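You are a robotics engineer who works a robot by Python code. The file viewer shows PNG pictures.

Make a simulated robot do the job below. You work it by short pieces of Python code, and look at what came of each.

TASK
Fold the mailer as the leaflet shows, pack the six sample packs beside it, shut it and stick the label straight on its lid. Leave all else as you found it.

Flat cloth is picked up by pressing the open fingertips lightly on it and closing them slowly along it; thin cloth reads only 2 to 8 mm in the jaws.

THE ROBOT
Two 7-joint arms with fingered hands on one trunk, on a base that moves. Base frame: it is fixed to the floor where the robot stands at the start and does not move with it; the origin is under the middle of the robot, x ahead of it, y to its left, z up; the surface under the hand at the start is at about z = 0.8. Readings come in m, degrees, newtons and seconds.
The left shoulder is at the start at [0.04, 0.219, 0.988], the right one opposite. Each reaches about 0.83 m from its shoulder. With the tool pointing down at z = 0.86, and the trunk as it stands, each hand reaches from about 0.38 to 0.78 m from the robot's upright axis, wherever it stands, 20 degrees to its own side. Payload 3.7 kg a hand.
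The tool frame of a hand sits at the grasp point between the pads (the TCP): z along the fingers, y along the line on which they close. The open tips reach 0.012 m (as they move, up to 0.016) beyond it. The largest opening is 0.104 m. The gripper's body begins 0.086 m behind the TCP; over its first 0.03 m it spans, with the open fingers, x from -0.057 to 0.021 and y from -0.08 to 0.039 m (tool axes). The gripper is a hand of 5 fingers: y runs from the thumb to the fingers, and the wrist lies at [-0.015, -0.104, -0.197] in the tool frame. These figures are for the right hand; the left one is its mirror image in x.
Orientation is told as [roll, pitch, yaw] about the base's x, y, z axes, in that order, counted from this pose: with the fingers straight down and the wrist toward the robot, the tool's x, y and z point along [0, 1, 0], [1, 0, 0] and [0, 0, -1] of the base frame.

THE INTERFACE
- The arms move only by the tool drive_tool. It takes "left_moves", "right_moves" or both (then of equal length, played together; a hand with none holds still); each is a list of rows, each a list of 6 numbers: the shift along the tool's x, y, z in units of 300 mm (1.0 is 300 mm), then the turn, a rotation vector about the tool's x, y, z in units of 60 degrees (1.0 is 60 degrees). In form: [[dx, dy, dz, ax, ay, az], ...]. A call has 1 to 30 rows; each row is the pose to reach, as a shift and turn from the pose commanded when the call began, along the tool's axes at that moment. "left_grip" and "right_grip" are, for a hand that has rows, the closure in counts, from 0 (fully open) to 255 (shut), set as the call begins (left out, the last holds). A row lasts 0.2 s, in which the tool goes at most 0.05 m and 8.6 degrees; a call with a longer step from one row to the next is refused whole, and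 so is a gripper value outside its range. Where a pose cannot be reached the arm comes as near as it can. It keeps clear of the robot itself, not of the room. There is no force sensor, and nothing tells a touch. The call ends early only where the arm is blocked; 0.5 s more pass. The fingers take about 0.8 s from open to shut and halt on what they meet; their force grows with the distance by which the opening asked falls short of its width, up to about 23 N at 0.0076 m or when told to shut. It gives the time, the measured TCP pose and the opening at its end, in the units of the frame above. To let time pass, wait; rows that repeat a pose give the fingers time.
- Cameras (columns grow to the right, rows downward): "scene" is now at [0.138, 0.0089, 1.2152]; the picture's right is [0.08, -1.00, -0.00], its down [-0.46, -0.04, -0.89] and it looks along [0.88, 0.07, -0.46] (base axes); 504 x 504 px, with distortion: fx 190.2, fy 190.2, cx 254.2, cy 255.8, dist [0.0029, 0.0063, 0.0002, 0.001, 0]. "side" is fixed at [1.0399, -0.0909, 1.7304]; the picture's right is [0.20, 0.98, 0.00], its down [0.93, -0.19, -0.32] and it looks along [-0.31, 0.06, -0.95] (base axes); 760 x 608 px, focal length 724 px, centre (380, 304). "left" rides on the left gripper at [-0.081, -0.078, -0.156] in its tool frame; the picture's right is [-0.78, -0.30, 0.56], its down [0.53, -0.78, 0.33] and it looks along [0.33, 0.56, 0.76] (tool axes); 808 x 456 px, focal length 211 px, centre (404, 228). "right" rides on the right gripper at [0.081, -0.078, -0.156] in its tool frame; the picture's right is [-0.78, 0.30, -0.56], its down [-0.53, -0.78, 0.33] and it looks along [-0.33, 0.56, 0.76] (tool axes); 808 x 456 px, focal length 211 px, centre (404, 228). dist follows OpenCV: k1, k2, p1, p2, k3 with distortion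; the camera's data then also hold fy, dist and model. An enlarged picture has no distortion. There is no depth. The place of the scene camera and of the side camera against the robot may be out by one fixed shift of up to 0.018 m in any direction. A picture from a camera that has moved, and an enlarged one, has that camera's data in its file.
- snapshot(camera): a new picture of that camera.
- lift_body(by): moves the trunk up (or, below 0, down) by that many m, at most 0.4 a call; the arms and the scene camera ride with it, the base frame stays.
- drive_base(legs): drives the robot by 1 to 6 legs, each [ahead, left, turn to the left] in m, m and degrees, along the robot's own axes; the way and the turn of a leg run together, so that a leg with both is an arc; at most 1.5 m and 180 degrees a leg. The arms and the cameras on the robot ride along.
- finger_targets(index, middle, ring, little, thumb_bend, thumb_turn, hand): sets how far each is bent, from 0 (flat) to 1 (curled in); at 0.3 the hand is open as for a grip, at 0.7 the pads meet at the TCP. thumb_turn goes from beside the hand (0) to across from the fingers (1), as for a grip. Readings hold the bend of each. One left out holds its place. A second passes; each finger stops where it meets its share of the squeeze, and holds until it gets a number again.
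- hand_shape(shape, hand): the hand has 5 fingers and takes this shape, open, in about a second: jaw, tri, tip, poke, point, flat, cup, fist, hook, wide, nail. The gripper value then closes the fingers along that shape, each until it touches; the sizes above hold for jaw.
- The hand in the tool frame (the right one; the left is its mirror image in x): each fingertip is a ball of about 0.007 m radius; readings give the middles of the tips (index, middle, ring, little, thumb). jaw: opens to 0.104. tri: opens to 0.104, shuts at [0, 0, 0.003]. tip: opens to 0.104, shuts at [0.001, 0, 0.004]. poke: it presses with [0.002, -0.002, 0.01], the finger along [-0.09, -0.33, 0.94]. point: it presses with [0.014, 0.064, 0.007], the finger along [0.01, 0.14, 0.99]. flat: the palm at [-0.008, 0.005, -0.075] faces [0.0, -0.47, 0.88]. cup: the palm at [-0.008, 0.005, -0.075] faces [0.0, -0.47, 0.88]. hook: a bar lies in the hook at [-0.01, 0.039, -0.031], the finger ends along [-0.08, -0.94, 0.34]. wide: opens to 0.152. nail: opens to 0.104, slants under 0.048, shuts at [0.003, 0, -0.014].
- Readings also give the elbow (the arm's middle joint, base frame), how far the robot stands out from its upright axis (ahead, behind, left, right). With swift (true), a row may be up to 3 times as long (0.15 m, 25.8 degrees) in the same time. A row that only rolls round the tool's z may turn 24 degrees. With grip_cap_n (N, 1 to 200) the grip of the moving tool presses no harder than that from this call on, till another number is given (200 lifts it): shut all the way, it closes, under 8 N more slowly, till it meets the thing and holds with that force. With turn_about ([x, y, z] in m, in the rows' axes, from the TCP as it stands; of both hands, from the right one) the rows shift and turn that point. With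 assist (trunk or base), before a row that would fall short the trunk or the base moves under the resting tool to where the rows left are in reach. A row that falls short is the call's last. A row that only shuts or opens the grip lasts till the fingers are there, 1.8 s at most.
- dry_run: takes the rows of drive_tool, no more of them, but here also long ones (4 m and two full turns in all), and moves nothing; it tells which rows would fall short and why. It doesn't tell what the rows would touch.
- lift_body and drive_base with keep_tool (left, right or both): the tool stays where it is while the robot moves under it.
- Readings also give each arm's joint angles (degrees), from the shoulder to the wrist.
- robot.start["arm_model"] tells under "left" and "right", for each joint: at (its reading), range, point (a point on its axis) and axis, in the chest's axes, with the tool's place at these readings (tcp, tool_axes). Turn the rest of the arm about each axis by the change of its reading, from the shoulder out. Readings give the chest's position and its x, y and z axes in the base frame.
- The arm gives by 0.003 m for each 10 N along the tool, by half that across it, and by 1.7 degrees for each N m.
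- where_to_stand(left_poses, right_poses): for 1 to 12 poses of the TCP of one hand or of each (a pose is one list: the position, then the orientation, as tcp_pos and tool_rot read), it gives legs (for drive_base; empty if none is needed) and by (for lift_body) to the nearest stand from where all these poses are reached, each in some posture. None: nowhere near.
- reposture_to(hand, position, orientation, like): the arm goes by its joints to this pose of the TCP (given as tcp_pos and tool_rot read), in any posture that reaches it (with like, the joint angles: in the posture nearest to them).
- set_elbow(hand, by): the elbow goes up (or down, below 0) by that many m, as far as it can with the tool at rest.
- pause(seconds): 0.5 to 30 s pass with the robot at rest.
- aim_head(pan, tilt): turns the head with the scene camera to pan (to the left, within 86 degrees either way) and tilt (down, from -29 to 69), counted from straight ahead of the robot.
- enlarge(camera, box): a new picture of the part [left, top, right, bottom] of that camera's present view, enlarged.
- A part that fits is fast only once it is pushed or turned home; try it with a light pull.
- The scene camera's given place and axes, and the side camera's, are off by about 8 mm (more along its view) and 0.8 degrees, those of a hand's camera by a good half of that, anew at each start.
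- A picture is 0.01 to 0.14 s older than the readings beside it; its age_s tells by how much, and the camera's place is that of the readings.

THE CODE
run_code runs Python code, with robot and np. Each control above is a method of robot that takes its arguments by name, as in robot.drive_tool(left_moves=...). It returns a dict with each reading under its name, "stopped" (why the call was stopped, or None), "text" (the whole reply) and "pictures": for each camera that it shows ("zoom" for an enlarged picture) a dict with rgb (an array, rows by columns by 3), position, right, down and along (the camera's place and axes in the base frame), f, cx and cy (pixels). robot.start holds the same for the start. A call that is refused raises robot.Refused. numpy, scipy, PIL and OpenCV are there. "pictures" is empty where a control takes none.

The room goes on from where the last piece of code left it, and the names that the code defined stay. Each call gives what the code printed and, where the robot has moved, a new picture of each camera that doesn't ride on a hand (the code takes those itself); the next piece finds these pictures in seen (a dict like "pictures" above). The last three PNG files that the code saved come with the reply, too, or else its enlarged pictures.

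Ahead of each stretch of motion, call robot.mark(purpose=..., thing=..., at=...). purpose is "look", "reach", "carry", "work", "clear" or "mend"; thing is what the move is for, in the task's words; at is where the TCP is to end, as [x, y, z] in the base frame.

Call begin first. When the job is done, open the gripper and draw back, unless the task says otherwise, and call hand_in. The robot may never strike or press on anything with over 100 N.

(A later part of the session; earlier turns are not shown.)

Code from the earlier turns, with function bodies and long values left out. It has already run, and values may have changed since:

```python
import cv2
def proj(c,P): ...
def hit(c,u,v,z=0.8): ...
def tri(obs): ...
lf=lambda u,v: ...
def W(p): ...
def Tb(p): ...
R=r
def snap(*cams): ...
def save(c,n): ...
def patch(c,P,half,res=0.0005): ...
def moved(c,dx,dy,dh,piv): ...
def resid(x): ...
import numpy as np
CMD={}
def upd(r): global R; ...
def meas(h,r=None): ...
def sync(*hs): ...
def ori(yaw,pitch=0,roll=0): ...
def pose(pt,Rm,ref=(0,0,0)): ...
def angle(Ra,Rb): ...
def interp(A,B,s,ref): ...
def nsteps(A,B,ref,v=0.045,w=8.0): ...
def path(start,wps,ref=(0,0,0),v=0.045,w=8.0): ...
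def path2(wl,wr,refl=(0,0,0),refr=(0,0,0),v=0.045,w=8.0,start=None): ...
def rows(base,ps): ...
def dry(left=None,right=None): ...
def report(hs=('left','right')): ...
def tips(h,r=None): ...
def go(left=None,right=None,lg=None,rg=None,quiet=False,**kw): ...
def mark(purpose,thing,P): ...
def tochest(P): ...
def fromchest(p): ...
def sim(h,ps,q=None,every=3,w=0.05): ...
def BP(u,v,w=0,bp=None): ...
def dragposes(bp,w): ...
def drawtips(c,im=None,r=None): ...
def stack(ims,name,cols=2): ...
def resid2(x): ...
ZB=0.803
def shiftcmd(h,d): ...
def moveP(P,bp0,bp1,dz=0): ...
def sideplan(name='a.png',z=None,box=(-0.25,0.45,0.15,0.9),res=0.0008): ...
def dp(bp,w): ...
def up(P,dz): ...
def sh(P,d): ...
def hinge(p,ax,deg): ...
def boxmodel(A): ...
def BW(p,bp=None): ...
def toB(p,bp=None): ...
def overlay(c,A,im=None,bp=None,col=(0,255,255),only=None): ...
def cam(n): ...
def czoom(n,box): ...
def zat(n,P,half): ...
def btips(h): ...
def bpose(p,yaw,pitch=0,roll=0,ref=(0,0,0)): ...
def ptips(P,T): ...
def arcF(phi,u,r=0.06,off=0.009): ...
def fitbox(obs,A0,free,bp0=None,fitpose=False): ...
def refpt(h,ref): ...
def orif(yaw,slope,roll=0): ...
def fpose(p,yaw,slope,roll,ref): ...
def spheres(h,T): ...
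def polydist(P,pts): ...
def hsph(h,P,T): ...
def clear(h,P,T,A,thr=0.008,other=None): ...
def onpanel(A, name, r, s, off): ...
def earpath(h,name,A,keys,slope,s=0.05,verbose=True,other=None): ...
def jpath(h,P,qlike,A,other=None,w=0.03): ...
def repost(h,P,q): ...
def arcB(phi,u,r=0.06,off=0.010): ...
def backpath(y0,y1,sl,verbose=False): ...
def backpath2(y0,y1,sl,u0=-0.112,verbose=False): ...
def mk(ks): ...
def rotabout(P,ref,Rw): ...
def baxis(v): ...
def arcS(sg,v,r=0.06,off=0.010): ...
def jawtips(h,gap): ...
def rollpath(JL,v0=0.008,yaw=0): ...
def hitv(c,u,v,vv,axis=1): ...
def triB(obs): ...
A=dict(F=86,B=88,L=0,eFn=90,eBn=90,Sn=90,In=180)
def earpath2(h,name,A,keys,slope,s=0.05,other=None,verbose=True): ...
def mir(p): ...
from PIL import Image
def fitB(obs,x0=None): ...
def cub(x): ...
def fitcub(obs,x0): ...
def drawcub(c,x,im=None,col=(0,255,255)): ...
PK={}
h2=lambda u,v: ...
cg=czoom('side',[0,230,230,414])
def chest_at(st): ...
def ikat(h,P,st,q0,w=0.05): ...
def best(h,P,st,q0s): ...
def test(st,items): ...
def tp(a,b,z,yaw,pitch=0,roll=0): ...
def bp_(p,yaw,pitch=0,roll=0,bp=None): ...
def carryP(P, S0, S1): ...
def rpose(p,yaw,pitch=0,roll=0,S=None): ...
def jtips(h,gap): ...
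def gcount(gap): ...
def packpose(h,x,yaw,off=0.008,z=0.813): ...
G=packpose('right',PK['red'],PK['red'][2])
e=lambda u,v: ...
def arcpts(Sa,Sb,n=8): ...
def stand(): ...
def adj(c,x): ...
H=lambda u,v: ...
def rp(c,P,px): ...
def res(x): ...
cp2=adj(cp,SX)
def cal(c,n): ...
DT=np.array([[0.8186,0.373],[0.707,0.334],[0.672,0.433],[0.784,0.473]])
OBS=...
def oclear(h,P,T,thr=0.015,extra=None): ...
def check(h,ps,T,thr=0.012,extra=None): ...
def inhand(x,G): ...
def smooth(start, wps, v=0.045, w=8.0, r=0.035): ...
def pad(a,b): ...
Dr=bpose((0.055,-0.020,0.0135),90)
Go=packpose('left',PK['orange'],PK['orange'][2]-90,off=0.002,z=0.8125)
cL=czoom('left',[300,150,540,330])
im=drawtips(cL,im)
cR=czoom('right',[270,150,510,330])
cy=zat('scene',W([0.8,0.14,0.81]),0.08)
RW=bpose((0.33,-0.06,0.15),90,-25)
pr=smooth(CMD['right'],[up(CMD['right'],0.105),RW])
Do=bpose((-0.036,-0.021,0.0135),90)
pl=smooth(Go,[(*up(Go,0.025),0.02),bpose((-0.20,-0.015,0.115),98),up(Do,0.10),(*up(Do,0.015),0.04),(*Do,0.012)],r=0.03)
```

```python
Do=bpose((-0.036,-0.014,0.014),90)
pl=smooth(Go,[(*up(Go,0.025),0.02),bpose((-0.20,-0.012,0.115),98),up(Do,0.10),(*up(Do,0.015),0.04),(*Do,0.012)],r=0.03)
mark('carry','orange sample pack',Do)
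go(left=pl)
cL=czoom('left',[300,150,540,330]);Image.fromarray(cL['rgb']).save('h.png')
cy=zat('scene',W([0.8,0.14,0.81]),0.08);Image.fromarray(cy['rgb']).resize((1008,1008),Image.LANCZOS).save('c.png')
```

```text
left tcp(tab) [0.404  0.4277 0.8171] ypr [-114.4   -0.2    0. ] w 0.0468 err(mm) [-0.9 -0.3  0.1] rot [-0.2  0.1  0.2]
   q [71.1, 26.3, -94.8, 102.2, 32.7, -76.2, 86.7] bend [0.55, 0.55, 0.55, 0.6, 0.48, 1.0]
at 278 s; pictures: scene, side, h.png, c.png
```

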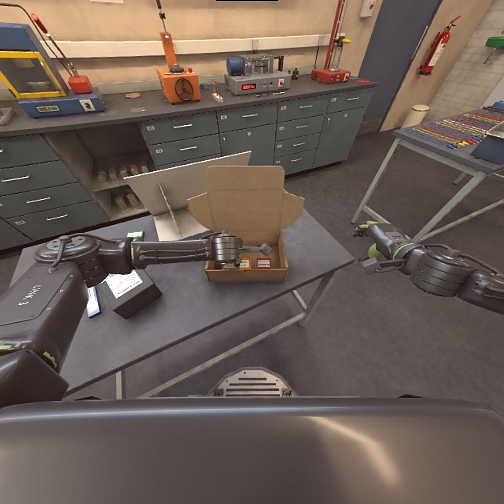

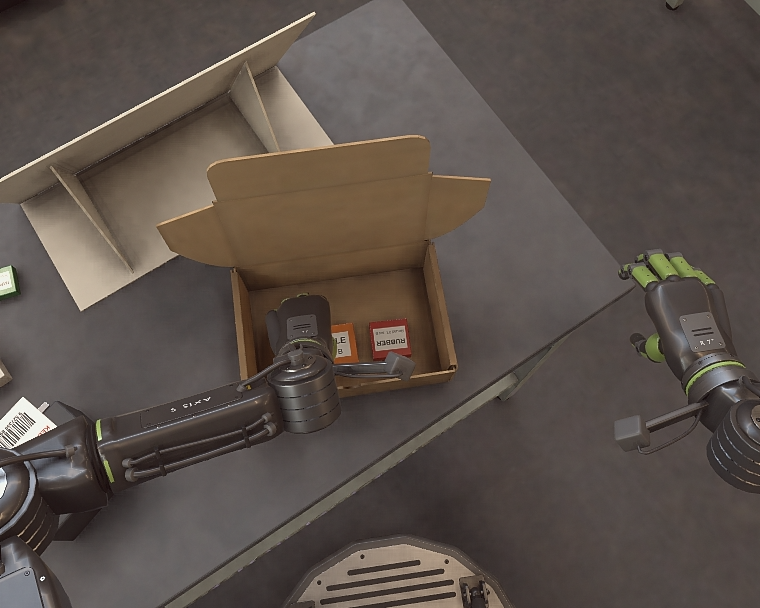

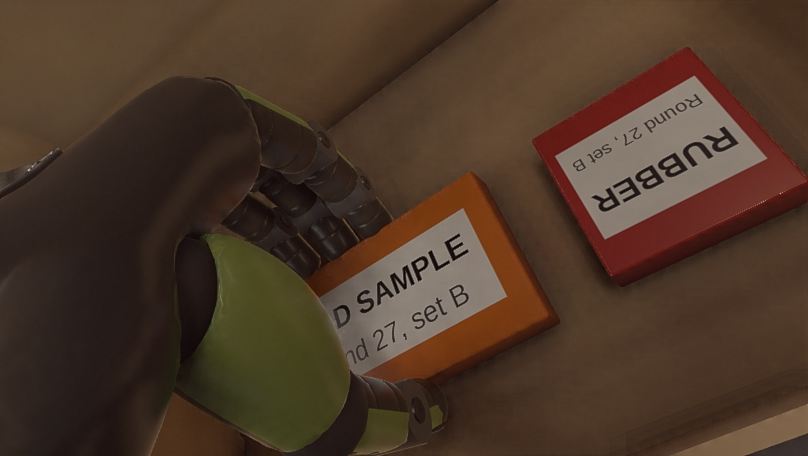

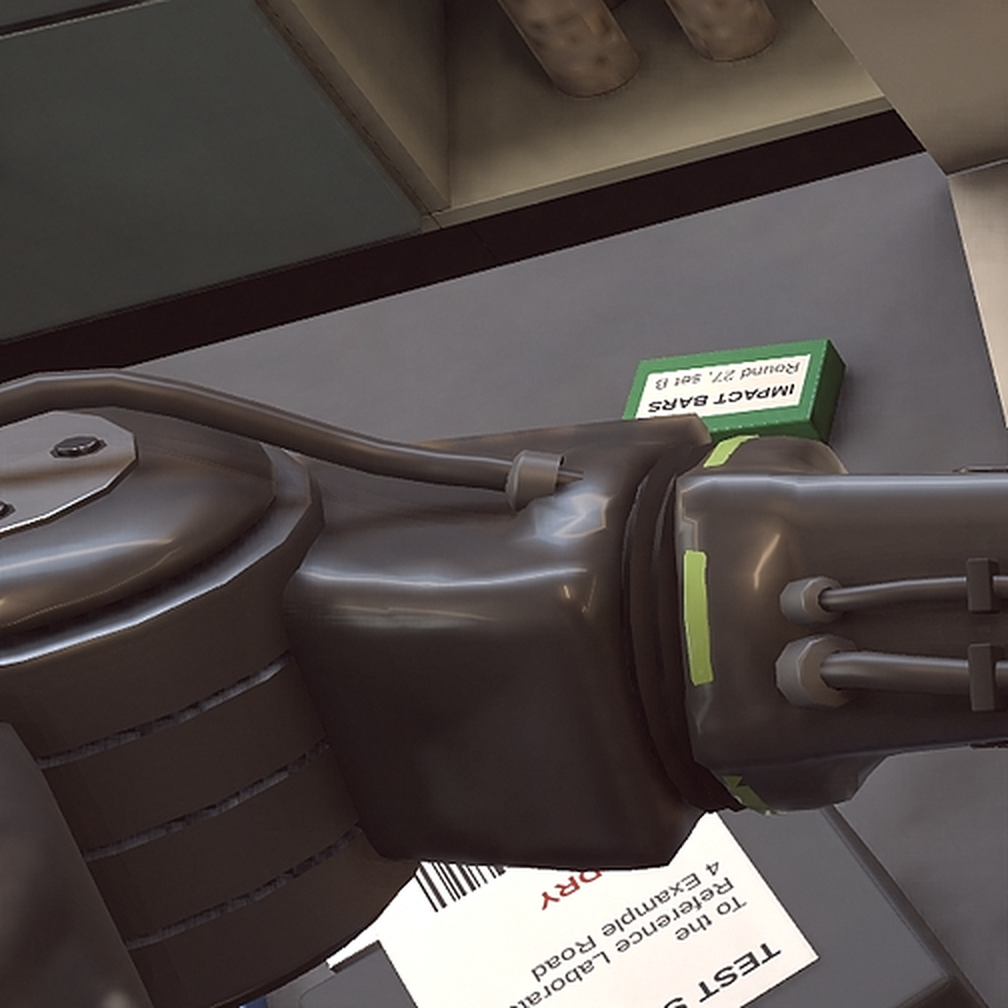

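```python
PK['green']=fitcub([(cy,H(640,360),1),(cy,H(829,339),1),(cy,H(845,368),0),(cy,H(828,440),0),(cg,(37,117),1),(cg,(52,202),1),(cg,(68,213),0)],[0.733,0.115,-15,0.07,0.039,0.015]);print(PK['green'].round(4))
Gb=packpose('left',PK['blue'],PK['blue'][2]-180,off=0.004,z=0.8125)
print(Tb(Gb[0]))
pl=smooth(CMD['left'],[up(CMD['left'],0.105),tp(0.66,0.36,0.93,-128),tp(0.86,0.30,0.925,-165),(*up(Gb,0.04),0.035)],r=0.04)
check('left',pl+[Gb],jtips('left',0.055),thr=0.02);q=sim('left',pl+[Gb],every=3)
dry(left=pl+[Gb])
Db=bpose((0,0.041,0.0195),90,-22,0,ref=(0.004,0,0))
pl2=smooth(Gb,[(*up(Gb,0.02),0.02),up(Gb,0.105),tp(0.70,0.37,0.935,-140),bpose((-0.06,0.0,0.13),90,-15),up(Db,0.085),(*up(Db,0.015),0.035),(*Db,0.012)],r=0.04)
check('left',pl2,jtips('left',0.029),extra=inhand(PK['blue'],Gb),thr=0.015);sim('left',pl2,q=q,every=3)
```

```text
res [-0.  -0.  -0.3 -0.4  0.2 -0.9 -0.4  1.1  0.3  1.   0.3 -0.5 -0.  -0.6
 -0.  -0.  -0. ]
[  0.7296   0.1159 -14.8322   0.0614   0.0375   0.0135]
[0.8803 0.3239 0.8125]
   left 14 [-0.512 -0.117  0.049] label:idx 11
0 [ 75.  27. -92. 105.  38. -80.  85.] elbow [0.75 0.46 1.09] wrist [0.46 0.52 1.06] 
3 [ 81.  45. -87. 118.  47. -77.  73.] elbow [0.84 0.47 1.13] wrist [0.55 0.49 1.12] 
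6 [ 80.  70. -86. 122.  57. -60.  49.] elbow [0.96 0.54 1.14] wrist [0.68 0.45 1.13] 
9 [ 78.  87. -84. 108.  93. -47.  -9.] elbow [1.02 0.61 1.16] wrist [0.83 0.39 1.13] 
12 [ 74.  86. -83.  77. 126. -64. -70.] elbow [1.02 0.6  1.16] wrist [0.96 0.32 1.11] 
15 [ 60.  82. -86.  69. 138. -58. -91.] elbow [1.01 0.59 1.13] wrist [0.99 0.33 1.01] 
DRY: every row is in reach
left fingertips at the last pose, as now bent (base frame): [[0.864, -0.564, 0.809], [0.849, -0.572, 0.809], [0.835, -0.58, 0.813], [0.825, -0.591, 0.825], [0.892, -0.623, 0.81]]
   left 15 [0.003 0.04  0.084] L:mid 2
   left 16 [0.004 0.041 0.052] B:mid 4 | L:mid -1
   left 17 [0.004 0.041 0.031] base:thT 11 | B:mid -3 | L:mid -1
   left 18 [0.004 0.041 0.019] base:thT -1 | B:mid -4 | L:ring 7
0 [ 61.  84. -84.  71. 136. -60. -88.] elbow [1.02 0.6  1.14] wrist [0.99 0.33 1.03] 
3 [ 68.  92. -77.  90. 122. -59. -59.] elbow [1.04 0.63 1.16] wrist [0.93 0.35 1.12] 
6 [ 68.  87. -74. 116.  84. -48.   4.] elbow [1.02 0.61 1.16] wrist [0.8  0.42 1.13] 
9 [ 67.  68. -74. 126.  47. -61.  51.] elbow [0.96 0.53 1.12] wrist [0.67 0.48 1.12] 
12 [ 67.  40. -77. 121.  25. -84.  75.] elbow [0.82 0.48 1.07] wrist [0.53 0.53 1.1 ] 
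15 [ 63.  20. -83. 102.   7. -83.  83.] elbow [0.72 0.49 1.03] wrist [0.43 0.54 1.03] 
18 [ 56.  19. -85.  95.  -1. -76.  86.] elbow [0.72 0.5  1.  ] wrist [0.43 0.54 0.97]
at 278 s; pictures: scene, side
```

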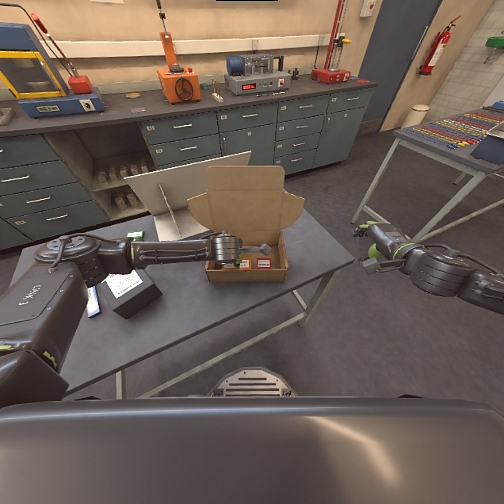

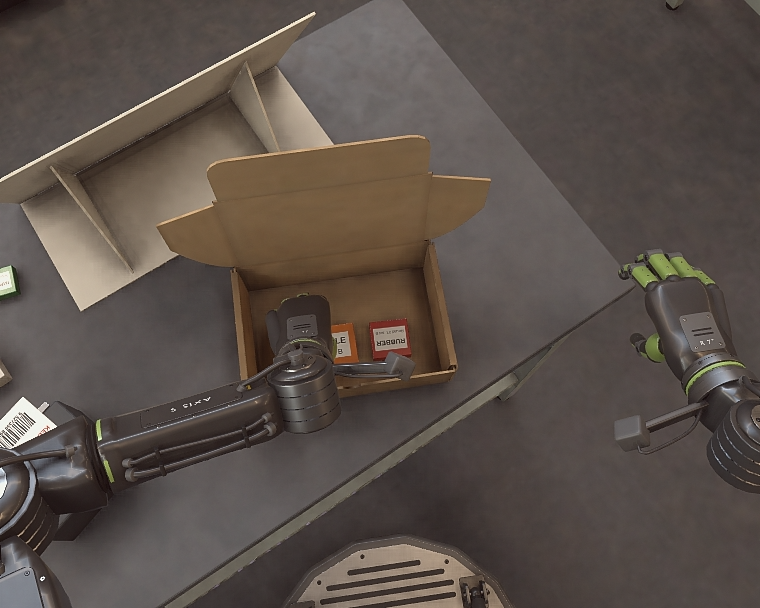

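```python
Gb=packpose('left',PK['blue'],PK['blue'][2]-180,off=0.0,z=0.8125)
mark('clear','orange sample pack',up(CMD['left'],0.105))
go(lg=gcount(0.069),quiet=True)
pl=smooth(CMD['left'],[up(CMD['left'],0.105),tp(0.66,0.36,0.93,-128),tp(0.87,0.30,0.925,-166),(*up(Gb,0.035),0.035)],r=0.04)
go(left=pl[:3],quiet=True)
mark('reach','blue sample pack',Gb)
go(left=pl[3:],lg=gcount(0.052))
cL=czoom('left',[250,110,650,400]);im=drawcub(cL,PK['blue']);im=drawtips(cL,im)
cLf=cam('left');cLab=czoom('left',[380,120,620,300])
Image.fromarray(np.vstack([im,cLf['rgb']])).save('h.png')
```

```text
left tcp(tab) [0.8796 0.3183 0.848 ] ypr [-170.4    0.1    0.1] w 0.0517 err(mm) [-1.3 -1.6  0.5] rot [-0.1 -0.1  0.2]
   q [64.6, 84.3, -84.9, 71.0, 133.9, -61.7, -86.0] bend [0.5, 0.5, 0.5, 0.5, 0.5, 1.0]
at 284 s; pictures: scene, side, h.png
```

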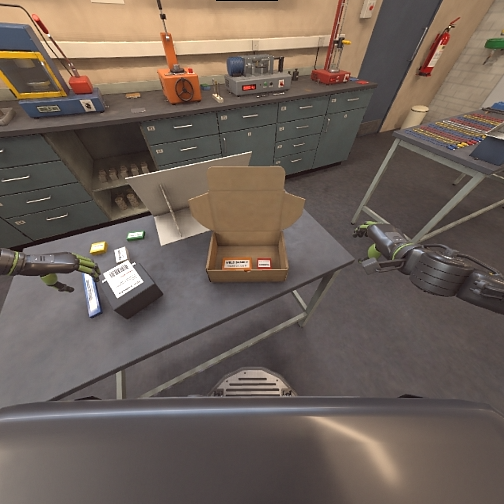

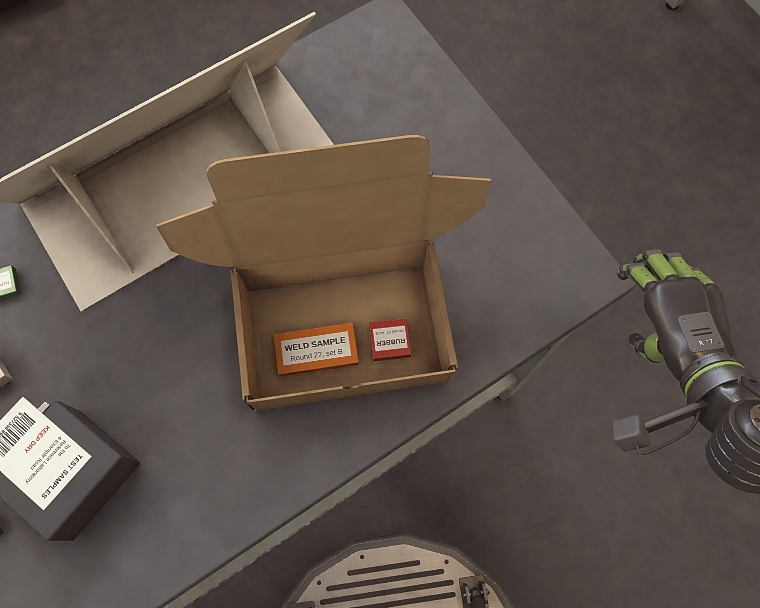

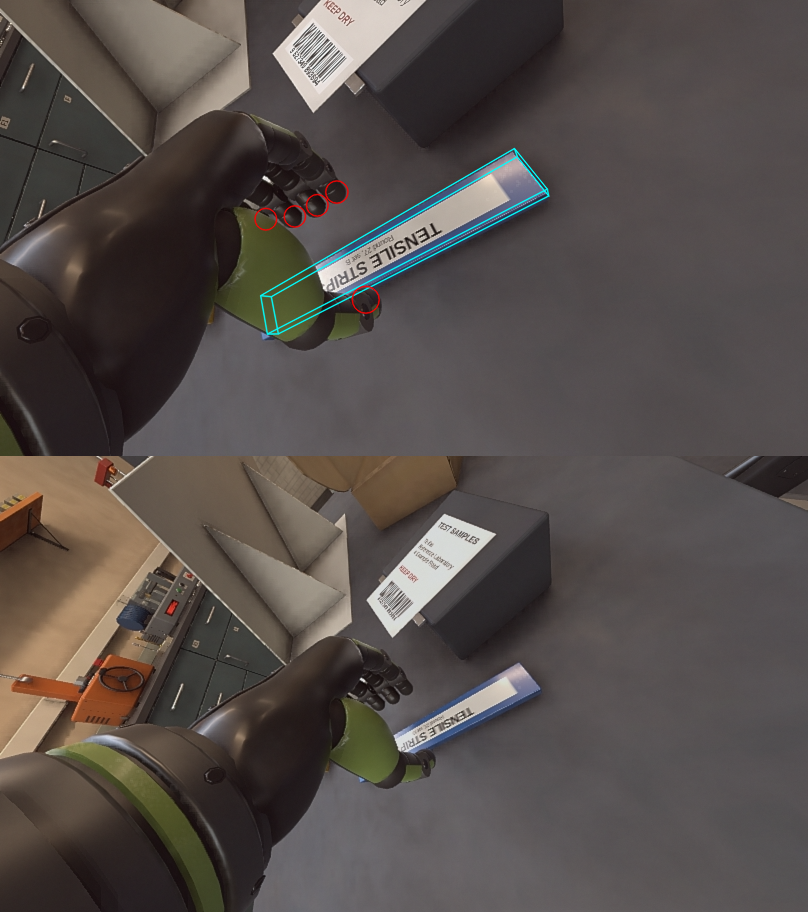

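```python
LAB=[(cLf,)]
cLa=czoom('left',[340,30,600,200]);Image.fromarray(cLa['rgb']).save('c.png')
cE=czoom('left',[320,280,460,360]);cE2=czoom('left',[450,180,590,260])
Image.fromarray(np.vstack([drawcub(cE,PK['blue']),drawcub(cE2,PK['blue'])])).save('h.png')
go(left=path(CMD['left'],[Gb],v=0.018),quiet=True)
go(lg=255,grip_cap_n=10);print(R['left_fingertips'])
cLb=czoom('left',[320,0,600,170]);Image.fromarray(np.vstack([cLa['rgb'],cLb['rgb']])).save('c.png')
cB=zat('scene',W([0.88,0.32,0.81]),0.13);Image.fromarray(drawcub(cB,PK['blue'])).resize((1008,1008),Image.LANCZOS).save('s.png')
```

```text
left tcp(tab) [0.8801 0.3214 0.8134] ypr [-170.4    0.1    0. ] w 0.0228 err(mm) [-0.8  1.5  0.9] rot [ 0.  -0.1  0.2]
   q [60.2, 82.0, -86.0, 68.4, 137.5, -58.2, -90.7] bend [0.62, 0.61, 0.62, 0.67, 0.59, 1.0]
[[-0.0063, 0.0171, 0.0039], [0.0109, 0.018, 0.0037], [0.0276, 0.0173, -0.0002], [0.0422, 0.0143, -0.0116], [0.0006, -0.0227, 0.003]]
at 287 s; pictures: scene, side, h.png, c.png, s.png
```

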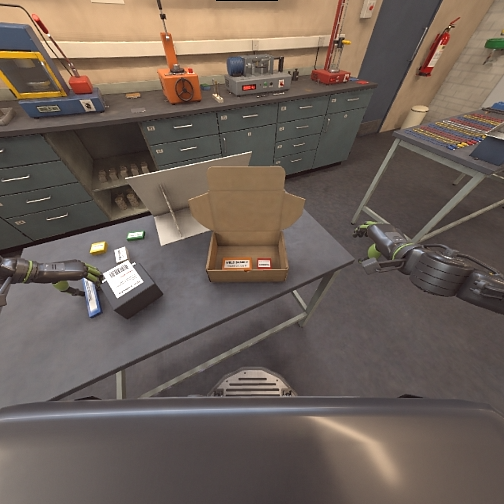

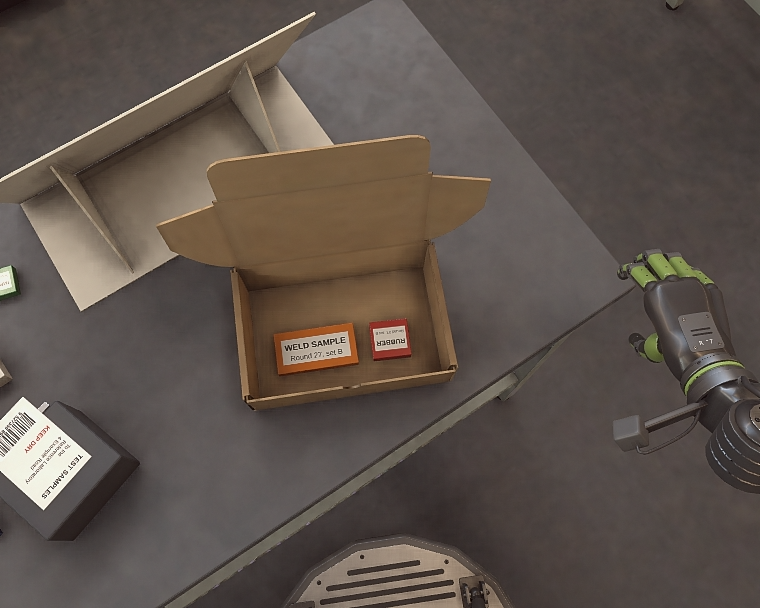

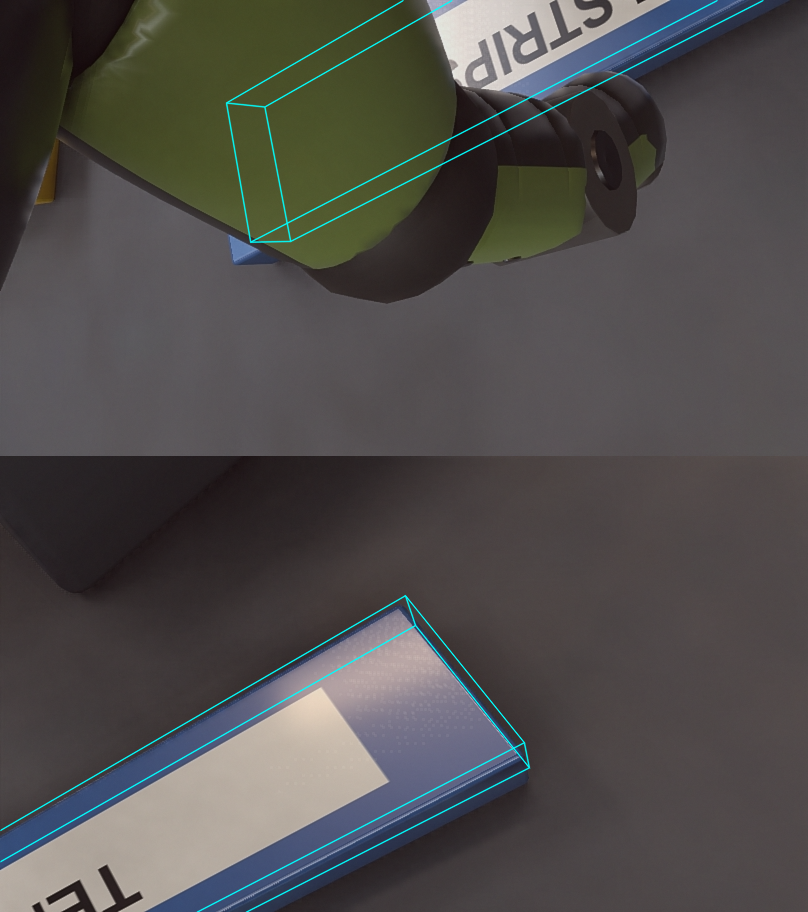

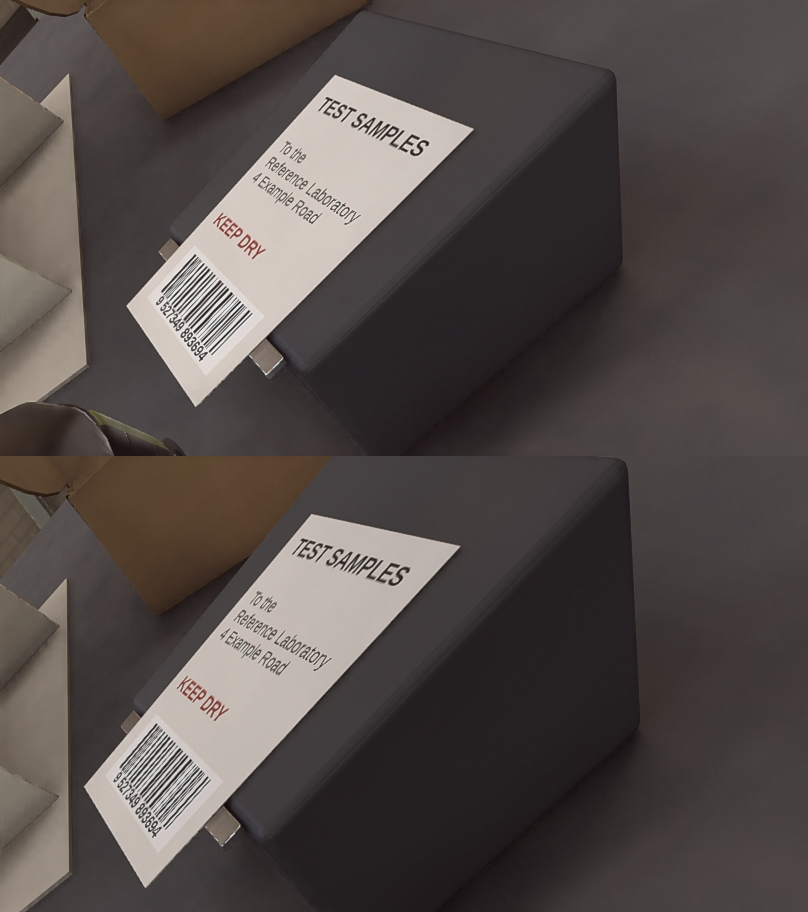

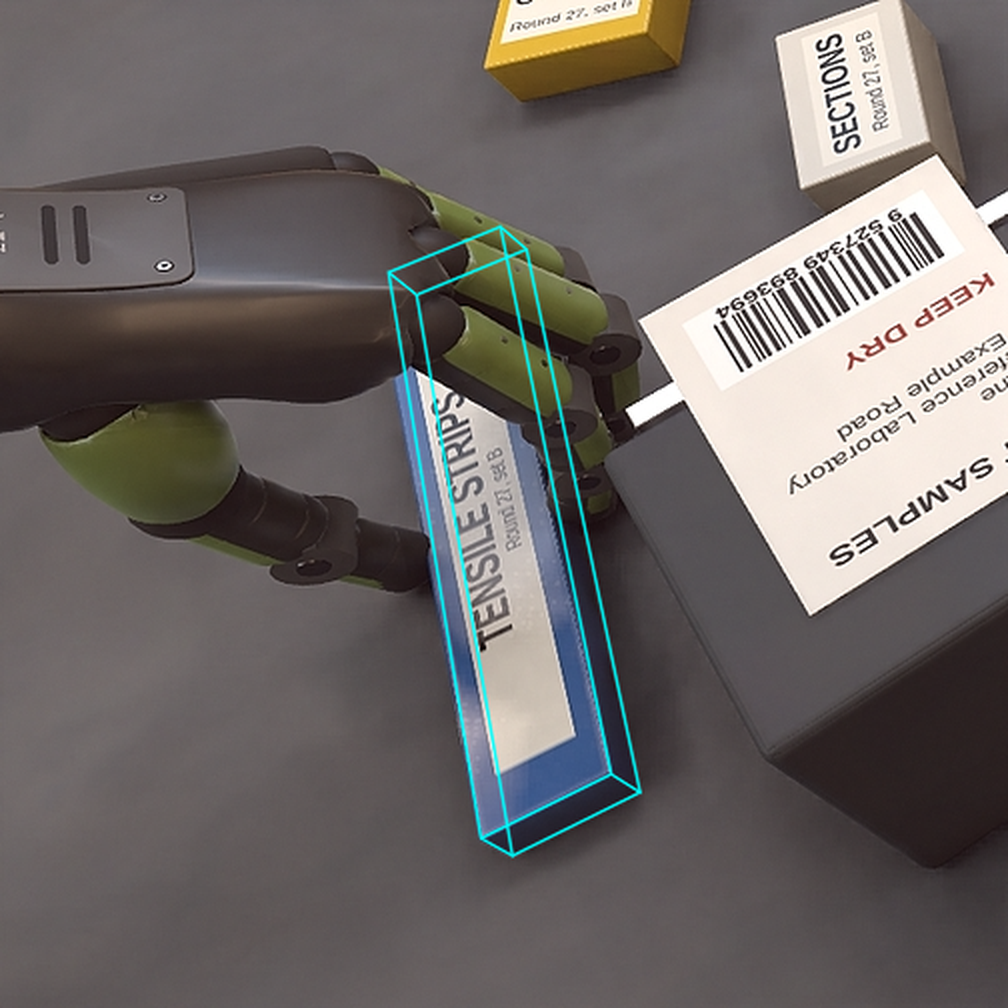

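```python
LP={}
for n,a,b,c_ in [('l1',(195,406),(146,888-456),(294,535)),('l2',(127,305),(84,788-456),(522,410)),('l3',(335,75),(312,514-456),(665,610)),('l4',(474,129),(461,546-456),(425,762))]:
    P,e_=tri([(cLa,*a),(cLb,*b),(cp2,*H(*c_))]);LP[n]=Tb(P);print(n,Tb(P).round(4),e_)
Db=bpose((0,0.037,0.0215),90,-25,0,ref=(0,-0.002,0))
Hb=bpose((0,0.022,0.105),90,-22,0,ref=(0,-0.002,0))
pl2=smooth(Gb,[(*up(Gb,0.02),0.02),up(Gb,0.11),tp(0.70,0.37,0.94,-140),bpose((-0.07,0.0,0.13),90,-15),Hb],r=0.04)
check('left',pl2,jtips('left',0.029),extra=inhand(PK['blue'],Gb),thr=0.012)
mark('carry','blue sample pack',Db)
go(left=pl2)
c3=zat('side',BW((0,0.02,0.06)),0.15)
xb=PK['blue'].copy();Cb=(cub(xb)-Gb[0])@Gb[1];Cw=CMD['left'][0]+Cb@CMD['left'][1].T
im=c3['rgb'].copy()
for q in proj(c3,Cw): cv2.circle(im,(int(q[0]),int(q[1])),3,(0,255,255),1)
Image.fromarray(im).save('s.png')
```

```text
l1 [0.8097 0.3309 0.8769] [0.0011, 0.0006, 0.0017]
l2 [0.738  0.3063 0.8775] [0.0012, 0.0012, 0.0021]
l3 [0.6999 0.4153 0.8779] [0.0008, 0.0002, 0.001]
l4 [0.7716 0.4408 0.8772] [0.0006, 0.0002, 0.0008]
left tcp(tab) [0.3545 0.4079 0.9081] ypr [-114.5  -22.1    0.1] w 0.0210 err(mm) [-1.9 -0.7 -0.6] rot [-0.1 -0.   0.1]
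   q [66.9, 21.5, -85.3, 107.0, 9.3, -87.1, 85.3] bend [0.61, 0.61, 0.65, 0.67, 0.6, 1.0]
at 291 s; pictures: scene, side, s.png
```

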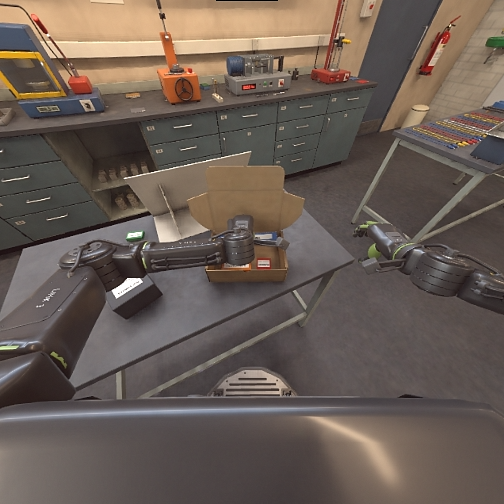

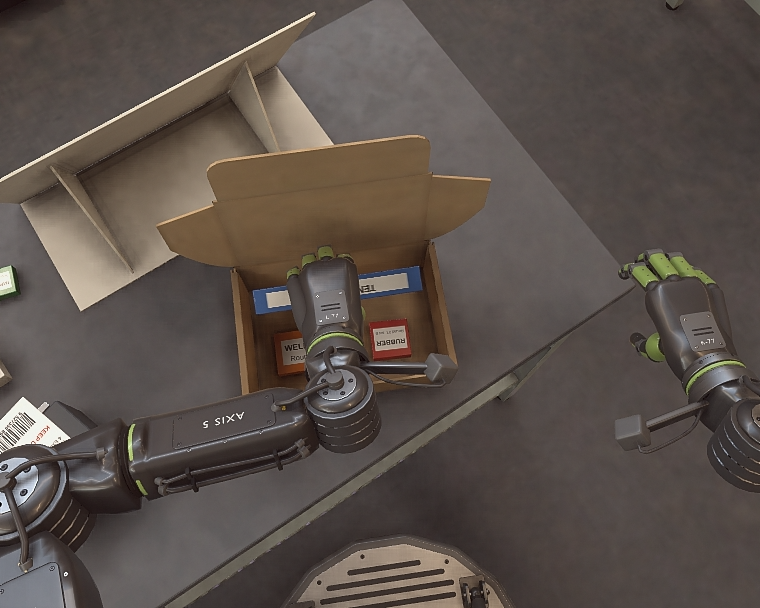

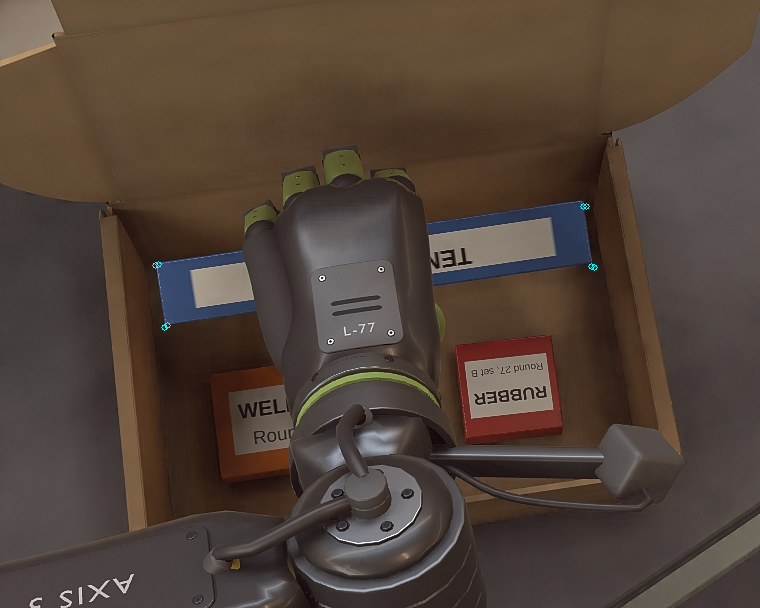

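```python
for w_ in (0.13,0.14,0.15): print(toB(Tb(hit(c3,340,149,ZB+w_))).round(4))
for px in[(211,372),(458,345),(551,336),(562,432),(222,483)]: print(toB(Tb(hit(c3,*px,ZB+0.012))).round(4))
pl=smooth(CMD['left'],[bpose((0,0.033,0.05),90,-25,0,ref=(0,-0.002,0)),(*Db,0.016)],v=0.03)
go(left=pl)
c3=zat('side',BW((0,0.02,0.06)),0.15);Image.fromarray(c3['rgb']).save('s.png')
cL=czoom('left',[280,120,620,330]);Image.fromarray(cL['rgb']).save('h.png')
```

```text
[-0.0095  0.0755  0.13  ]
[-0.0094  0.0712  0.14  ]
[-0.0093  0.0669  0.15  ]
[-0.0916  0.0123  0.012 ]
[0.0362 0.0082 0.012 ]
[0.0845 0.0061 0.012 ]
[ 0.0819 -0.0453  0.012 ]
[-0.0921 -0.0464  0.012 ]
left tcp(tab) [0.3495 0.3942 0.8263] ypr [-114.8  -25.2    0.1] w 0.0202 err(mm) [-0.7 -0.8  1. ] rot [-0.2  0.  -0.2]
   q [60.0, 19.9, -91.7, 96.3, -2.9, -76.9, 92.5] bend [0.61, 0.61, 0.65, 0.67, 0.6, 1.0]
at 292 s; pictures: scene, side, s.png, h.png
```

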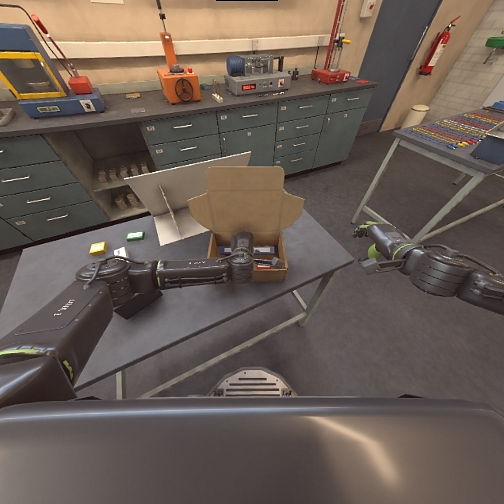

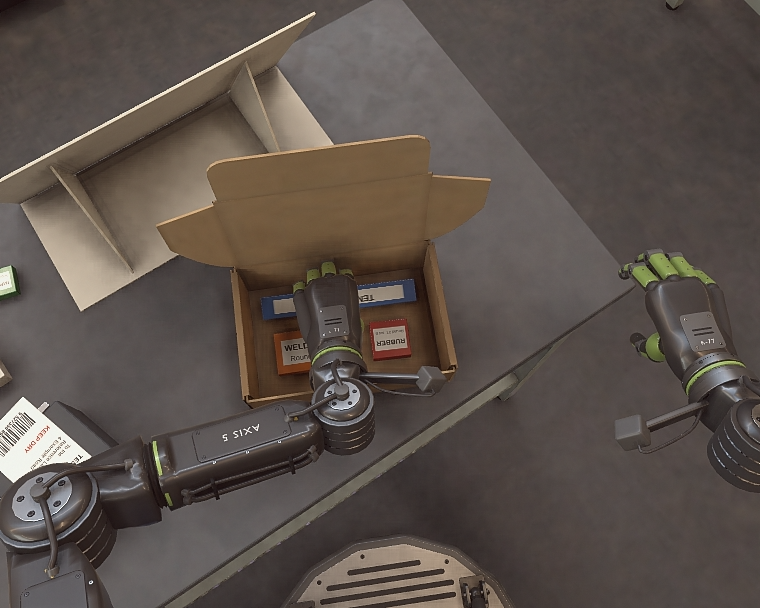

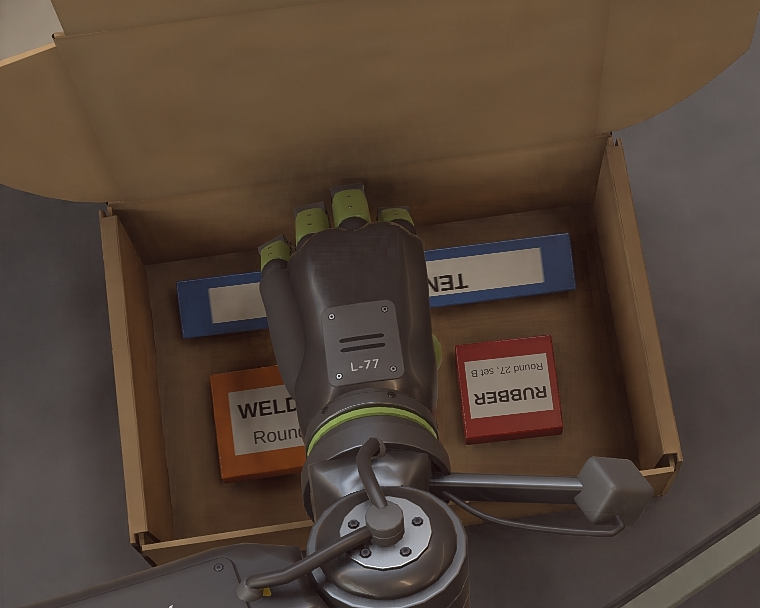

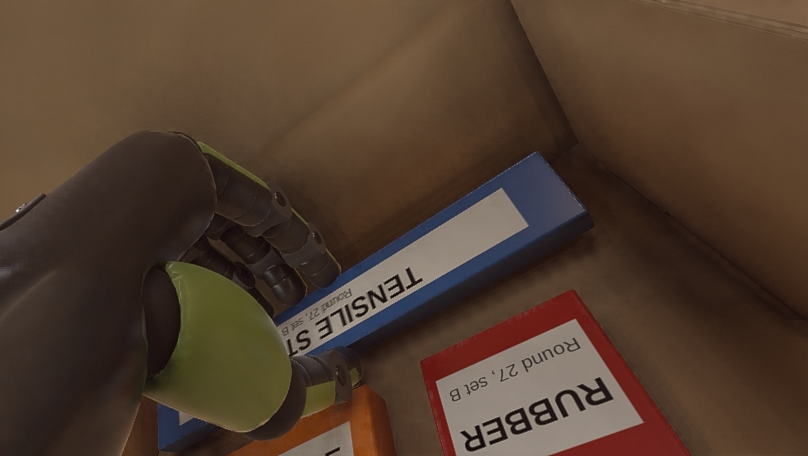

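```python
Gg=packpose('left',PK['green'],PK['green'][2]-90,off=0.006,z=0.813)
P1=bpose((0,0.02,0.075),90,-20)
pl=smooth(CMD['left'],[P1,bpose((-0.04,0,0.115),90,-12),bpose((-0.27,-0.01,0.115),95,-5),tp(0.735,0.19,0.885,-104),(*up(Gg,0.035),0.035)],r=0.04)
check('left',pl+[Gg],jtips('left',0.058),thr=0.015);q=sim('left',pl+[Gg],every=4)
mark('clear','blue sample pack',P1)
go(lg=gcount(0.038),quiet=True)
go(left=pl[:3],quiet=True)
mark('reach','green sample pack',Gg)
go(left=pl[3:],lg=gcount(0.060))
cL=czoom('left',[300,150,540,330]);im=drawcub(cL,PK['green']);im=drawtips(cL,im);Image.fromarray(im).save('h.png')
```

```text
left 0 [-0.001  0.024  0.064] L:mid 12
0 [ 63.  22. -87. 104.   6. -83.  87.] elbow [0.73 0.49 1.03] wrist [0.44 0.55 1.01] 
4 [ 68.  48. -77. 119.  32. -80.  75.] elbow [0.86 0.49 1.08] wrist [0.57 0.49 1.1 ] 
8 [ 67.  68. -74. 107.  48. -60.  55.] elbow [0.96 0.54 1.12] wrist [0.71 0.39 1.1 ] 
12 [ 68.  57. -73.  64.  66. -48.  23.] elbow [0.91 0.5  1.1 ] wrist [0.77 0.25 1.06] 
14 [ 65.  46. -72.  45.  71. -42.  11.] elbow [0.86 0.49 1.07] wrist [0.77 0.21 1.01] 
left tcp(tab) [0.7235 0.1138 0.8478] ypr [-104.5   -0.2    0.3] w 0.0597 err(mm) [-0.3 -3.6 -0.2] rot [-0.3 -0.2  0.3]
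   q [68.5, 48.1, -72.0, 48.8, 69.4, -45.5, 14.1] bend [0.47, 0.47, 0.47, 0.47, 0.47, 1.0]
at 298 s; pictures: scene, side, h.png
```

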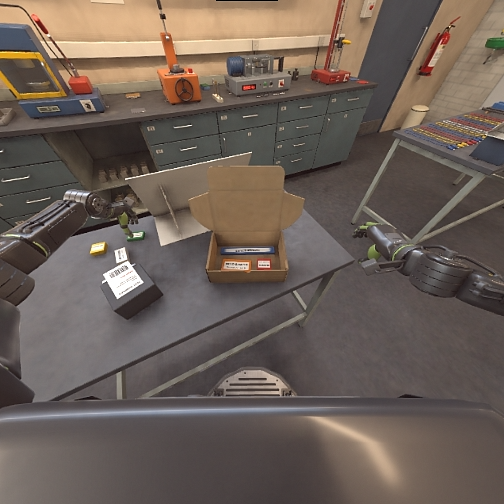

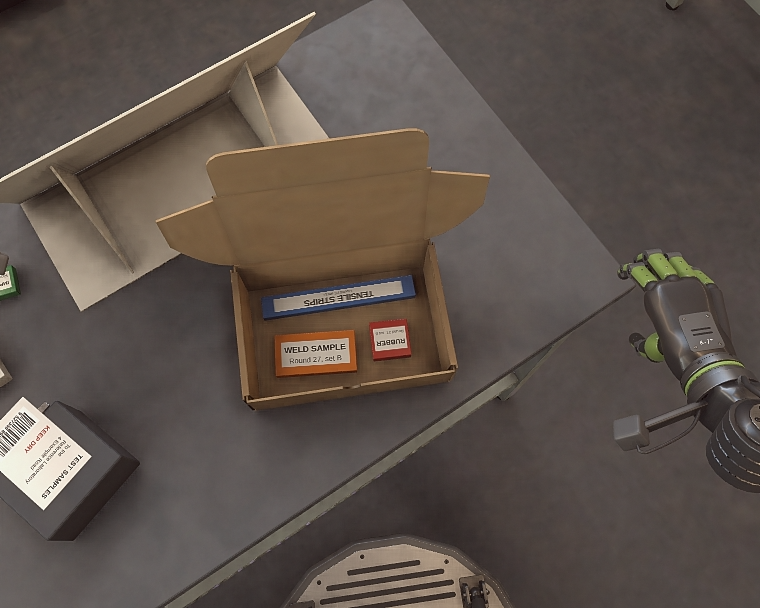

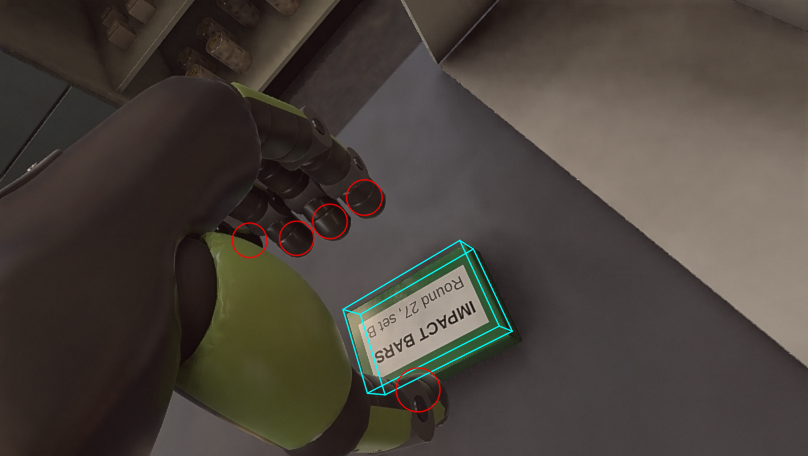

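```python
Gg=packpose('left',PK['green']+np.array([0.0,0.005,0,0,0,0]),PK['green'][2]-90,off=0.006,z=0.813)
go(left=path(CMD['left'],[Gg],v=0.018),quiet=True)
go(lg=255,grip_cap_n=10);T=np.array(R['left_fingertips']);print(T)
yc=(T[:3,1].mean()+T[4,1])/2
cS=cam('side');print([toB(Tb(hit(cS,*px,ZB+0.011))).round(4) for px in[(275,335),(355,330),(357,371),(276,375)]])
Dg=bpose((-0.059,-0.020,0.0113+0.0145),90,ref=(0.006,yc,0))
pl=smooth(Gg,[(*up(Gg,0.02),0.02),tp(0.72,0.20,0.90,-106),bpose((-0.26,-0.015,0.118),92),up(Dg,0.09),(*up(Dg,0.015),0.04),(*Dg,0.012)],r=0.04)
check('left',pl,T,extra=inhand(PK['green'],Gg),thr=0.012)
```

```text
left tcp(tab) [0.7241 0.1196 0.8121] ypr [-104.4   -0.2    0.3] w 0.0478 err(mm) [ 0.3 -2.8 -0.9] rot [-0.3 -0.2  0.4]
   q [66.5, 47.5, -75.4, 47.5, 71.0, -40.8, 14.8] bend [0.53, 0.53, 0.53, 0.53, 0.51, 1.0]
[[-0.0061  0.0291  0.0047]
 [ 0.0112  0.0288  0.0041]
 [ 0.027   0.0288 -0.0003]
 [ 0.0418  0.0313 -0.012 ]
 [ 0.0001 -0.0329  0.0033]]
[array([-0.0908,  0.0097,  0.011 ]), array([0.0145, 0.0012, 0.011 ]), array([ 0.0095, -0.0541,  0.011 ]), array([-0.0951, -0.0441,  0.011 ])]
   left 14 [-0.053 -0.018  0.026] base:PACK 11
at 300 s; pictures: scene, side
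```

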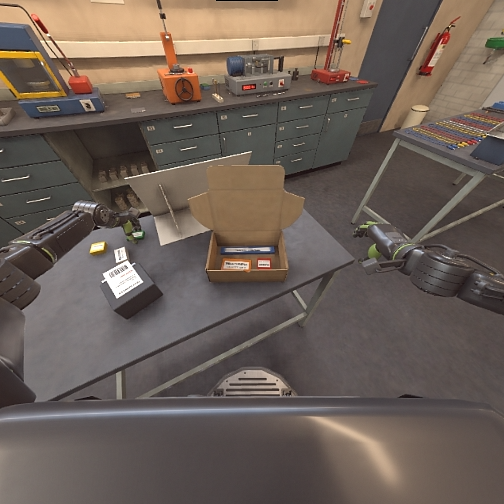

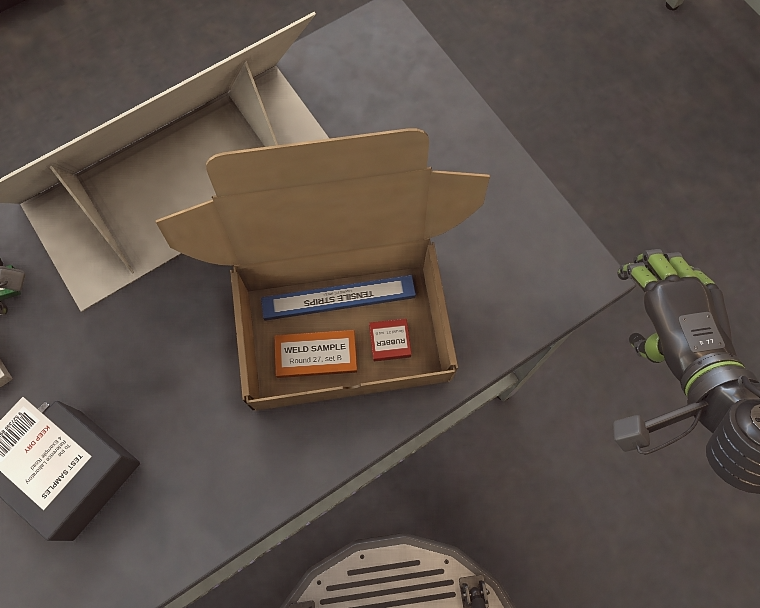

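```python
cL=czoom('left',[330,190,510,310]);Image.fromarray(np.vstack([cL['rgb'],drawtips(cL,drawcub(cL,PK['green']))])).save('h.png')
c3=czoom('side',[0,240,127,342]);Image.fromarray(c3['rgb']).save('s.png')
cB=zat('scene',W([0.73,0.12,0.82]),0.05);Image.fromarray(cB['rgb']).resize((1008,1008),Image.LANCZOS).save('c.png')
r=upd(robot.snapshot(camera='left')) if False else None
print(R['left_width'])
```

```text
0.0478
at 300 s; pictures: h.png, s.png, c.png
```

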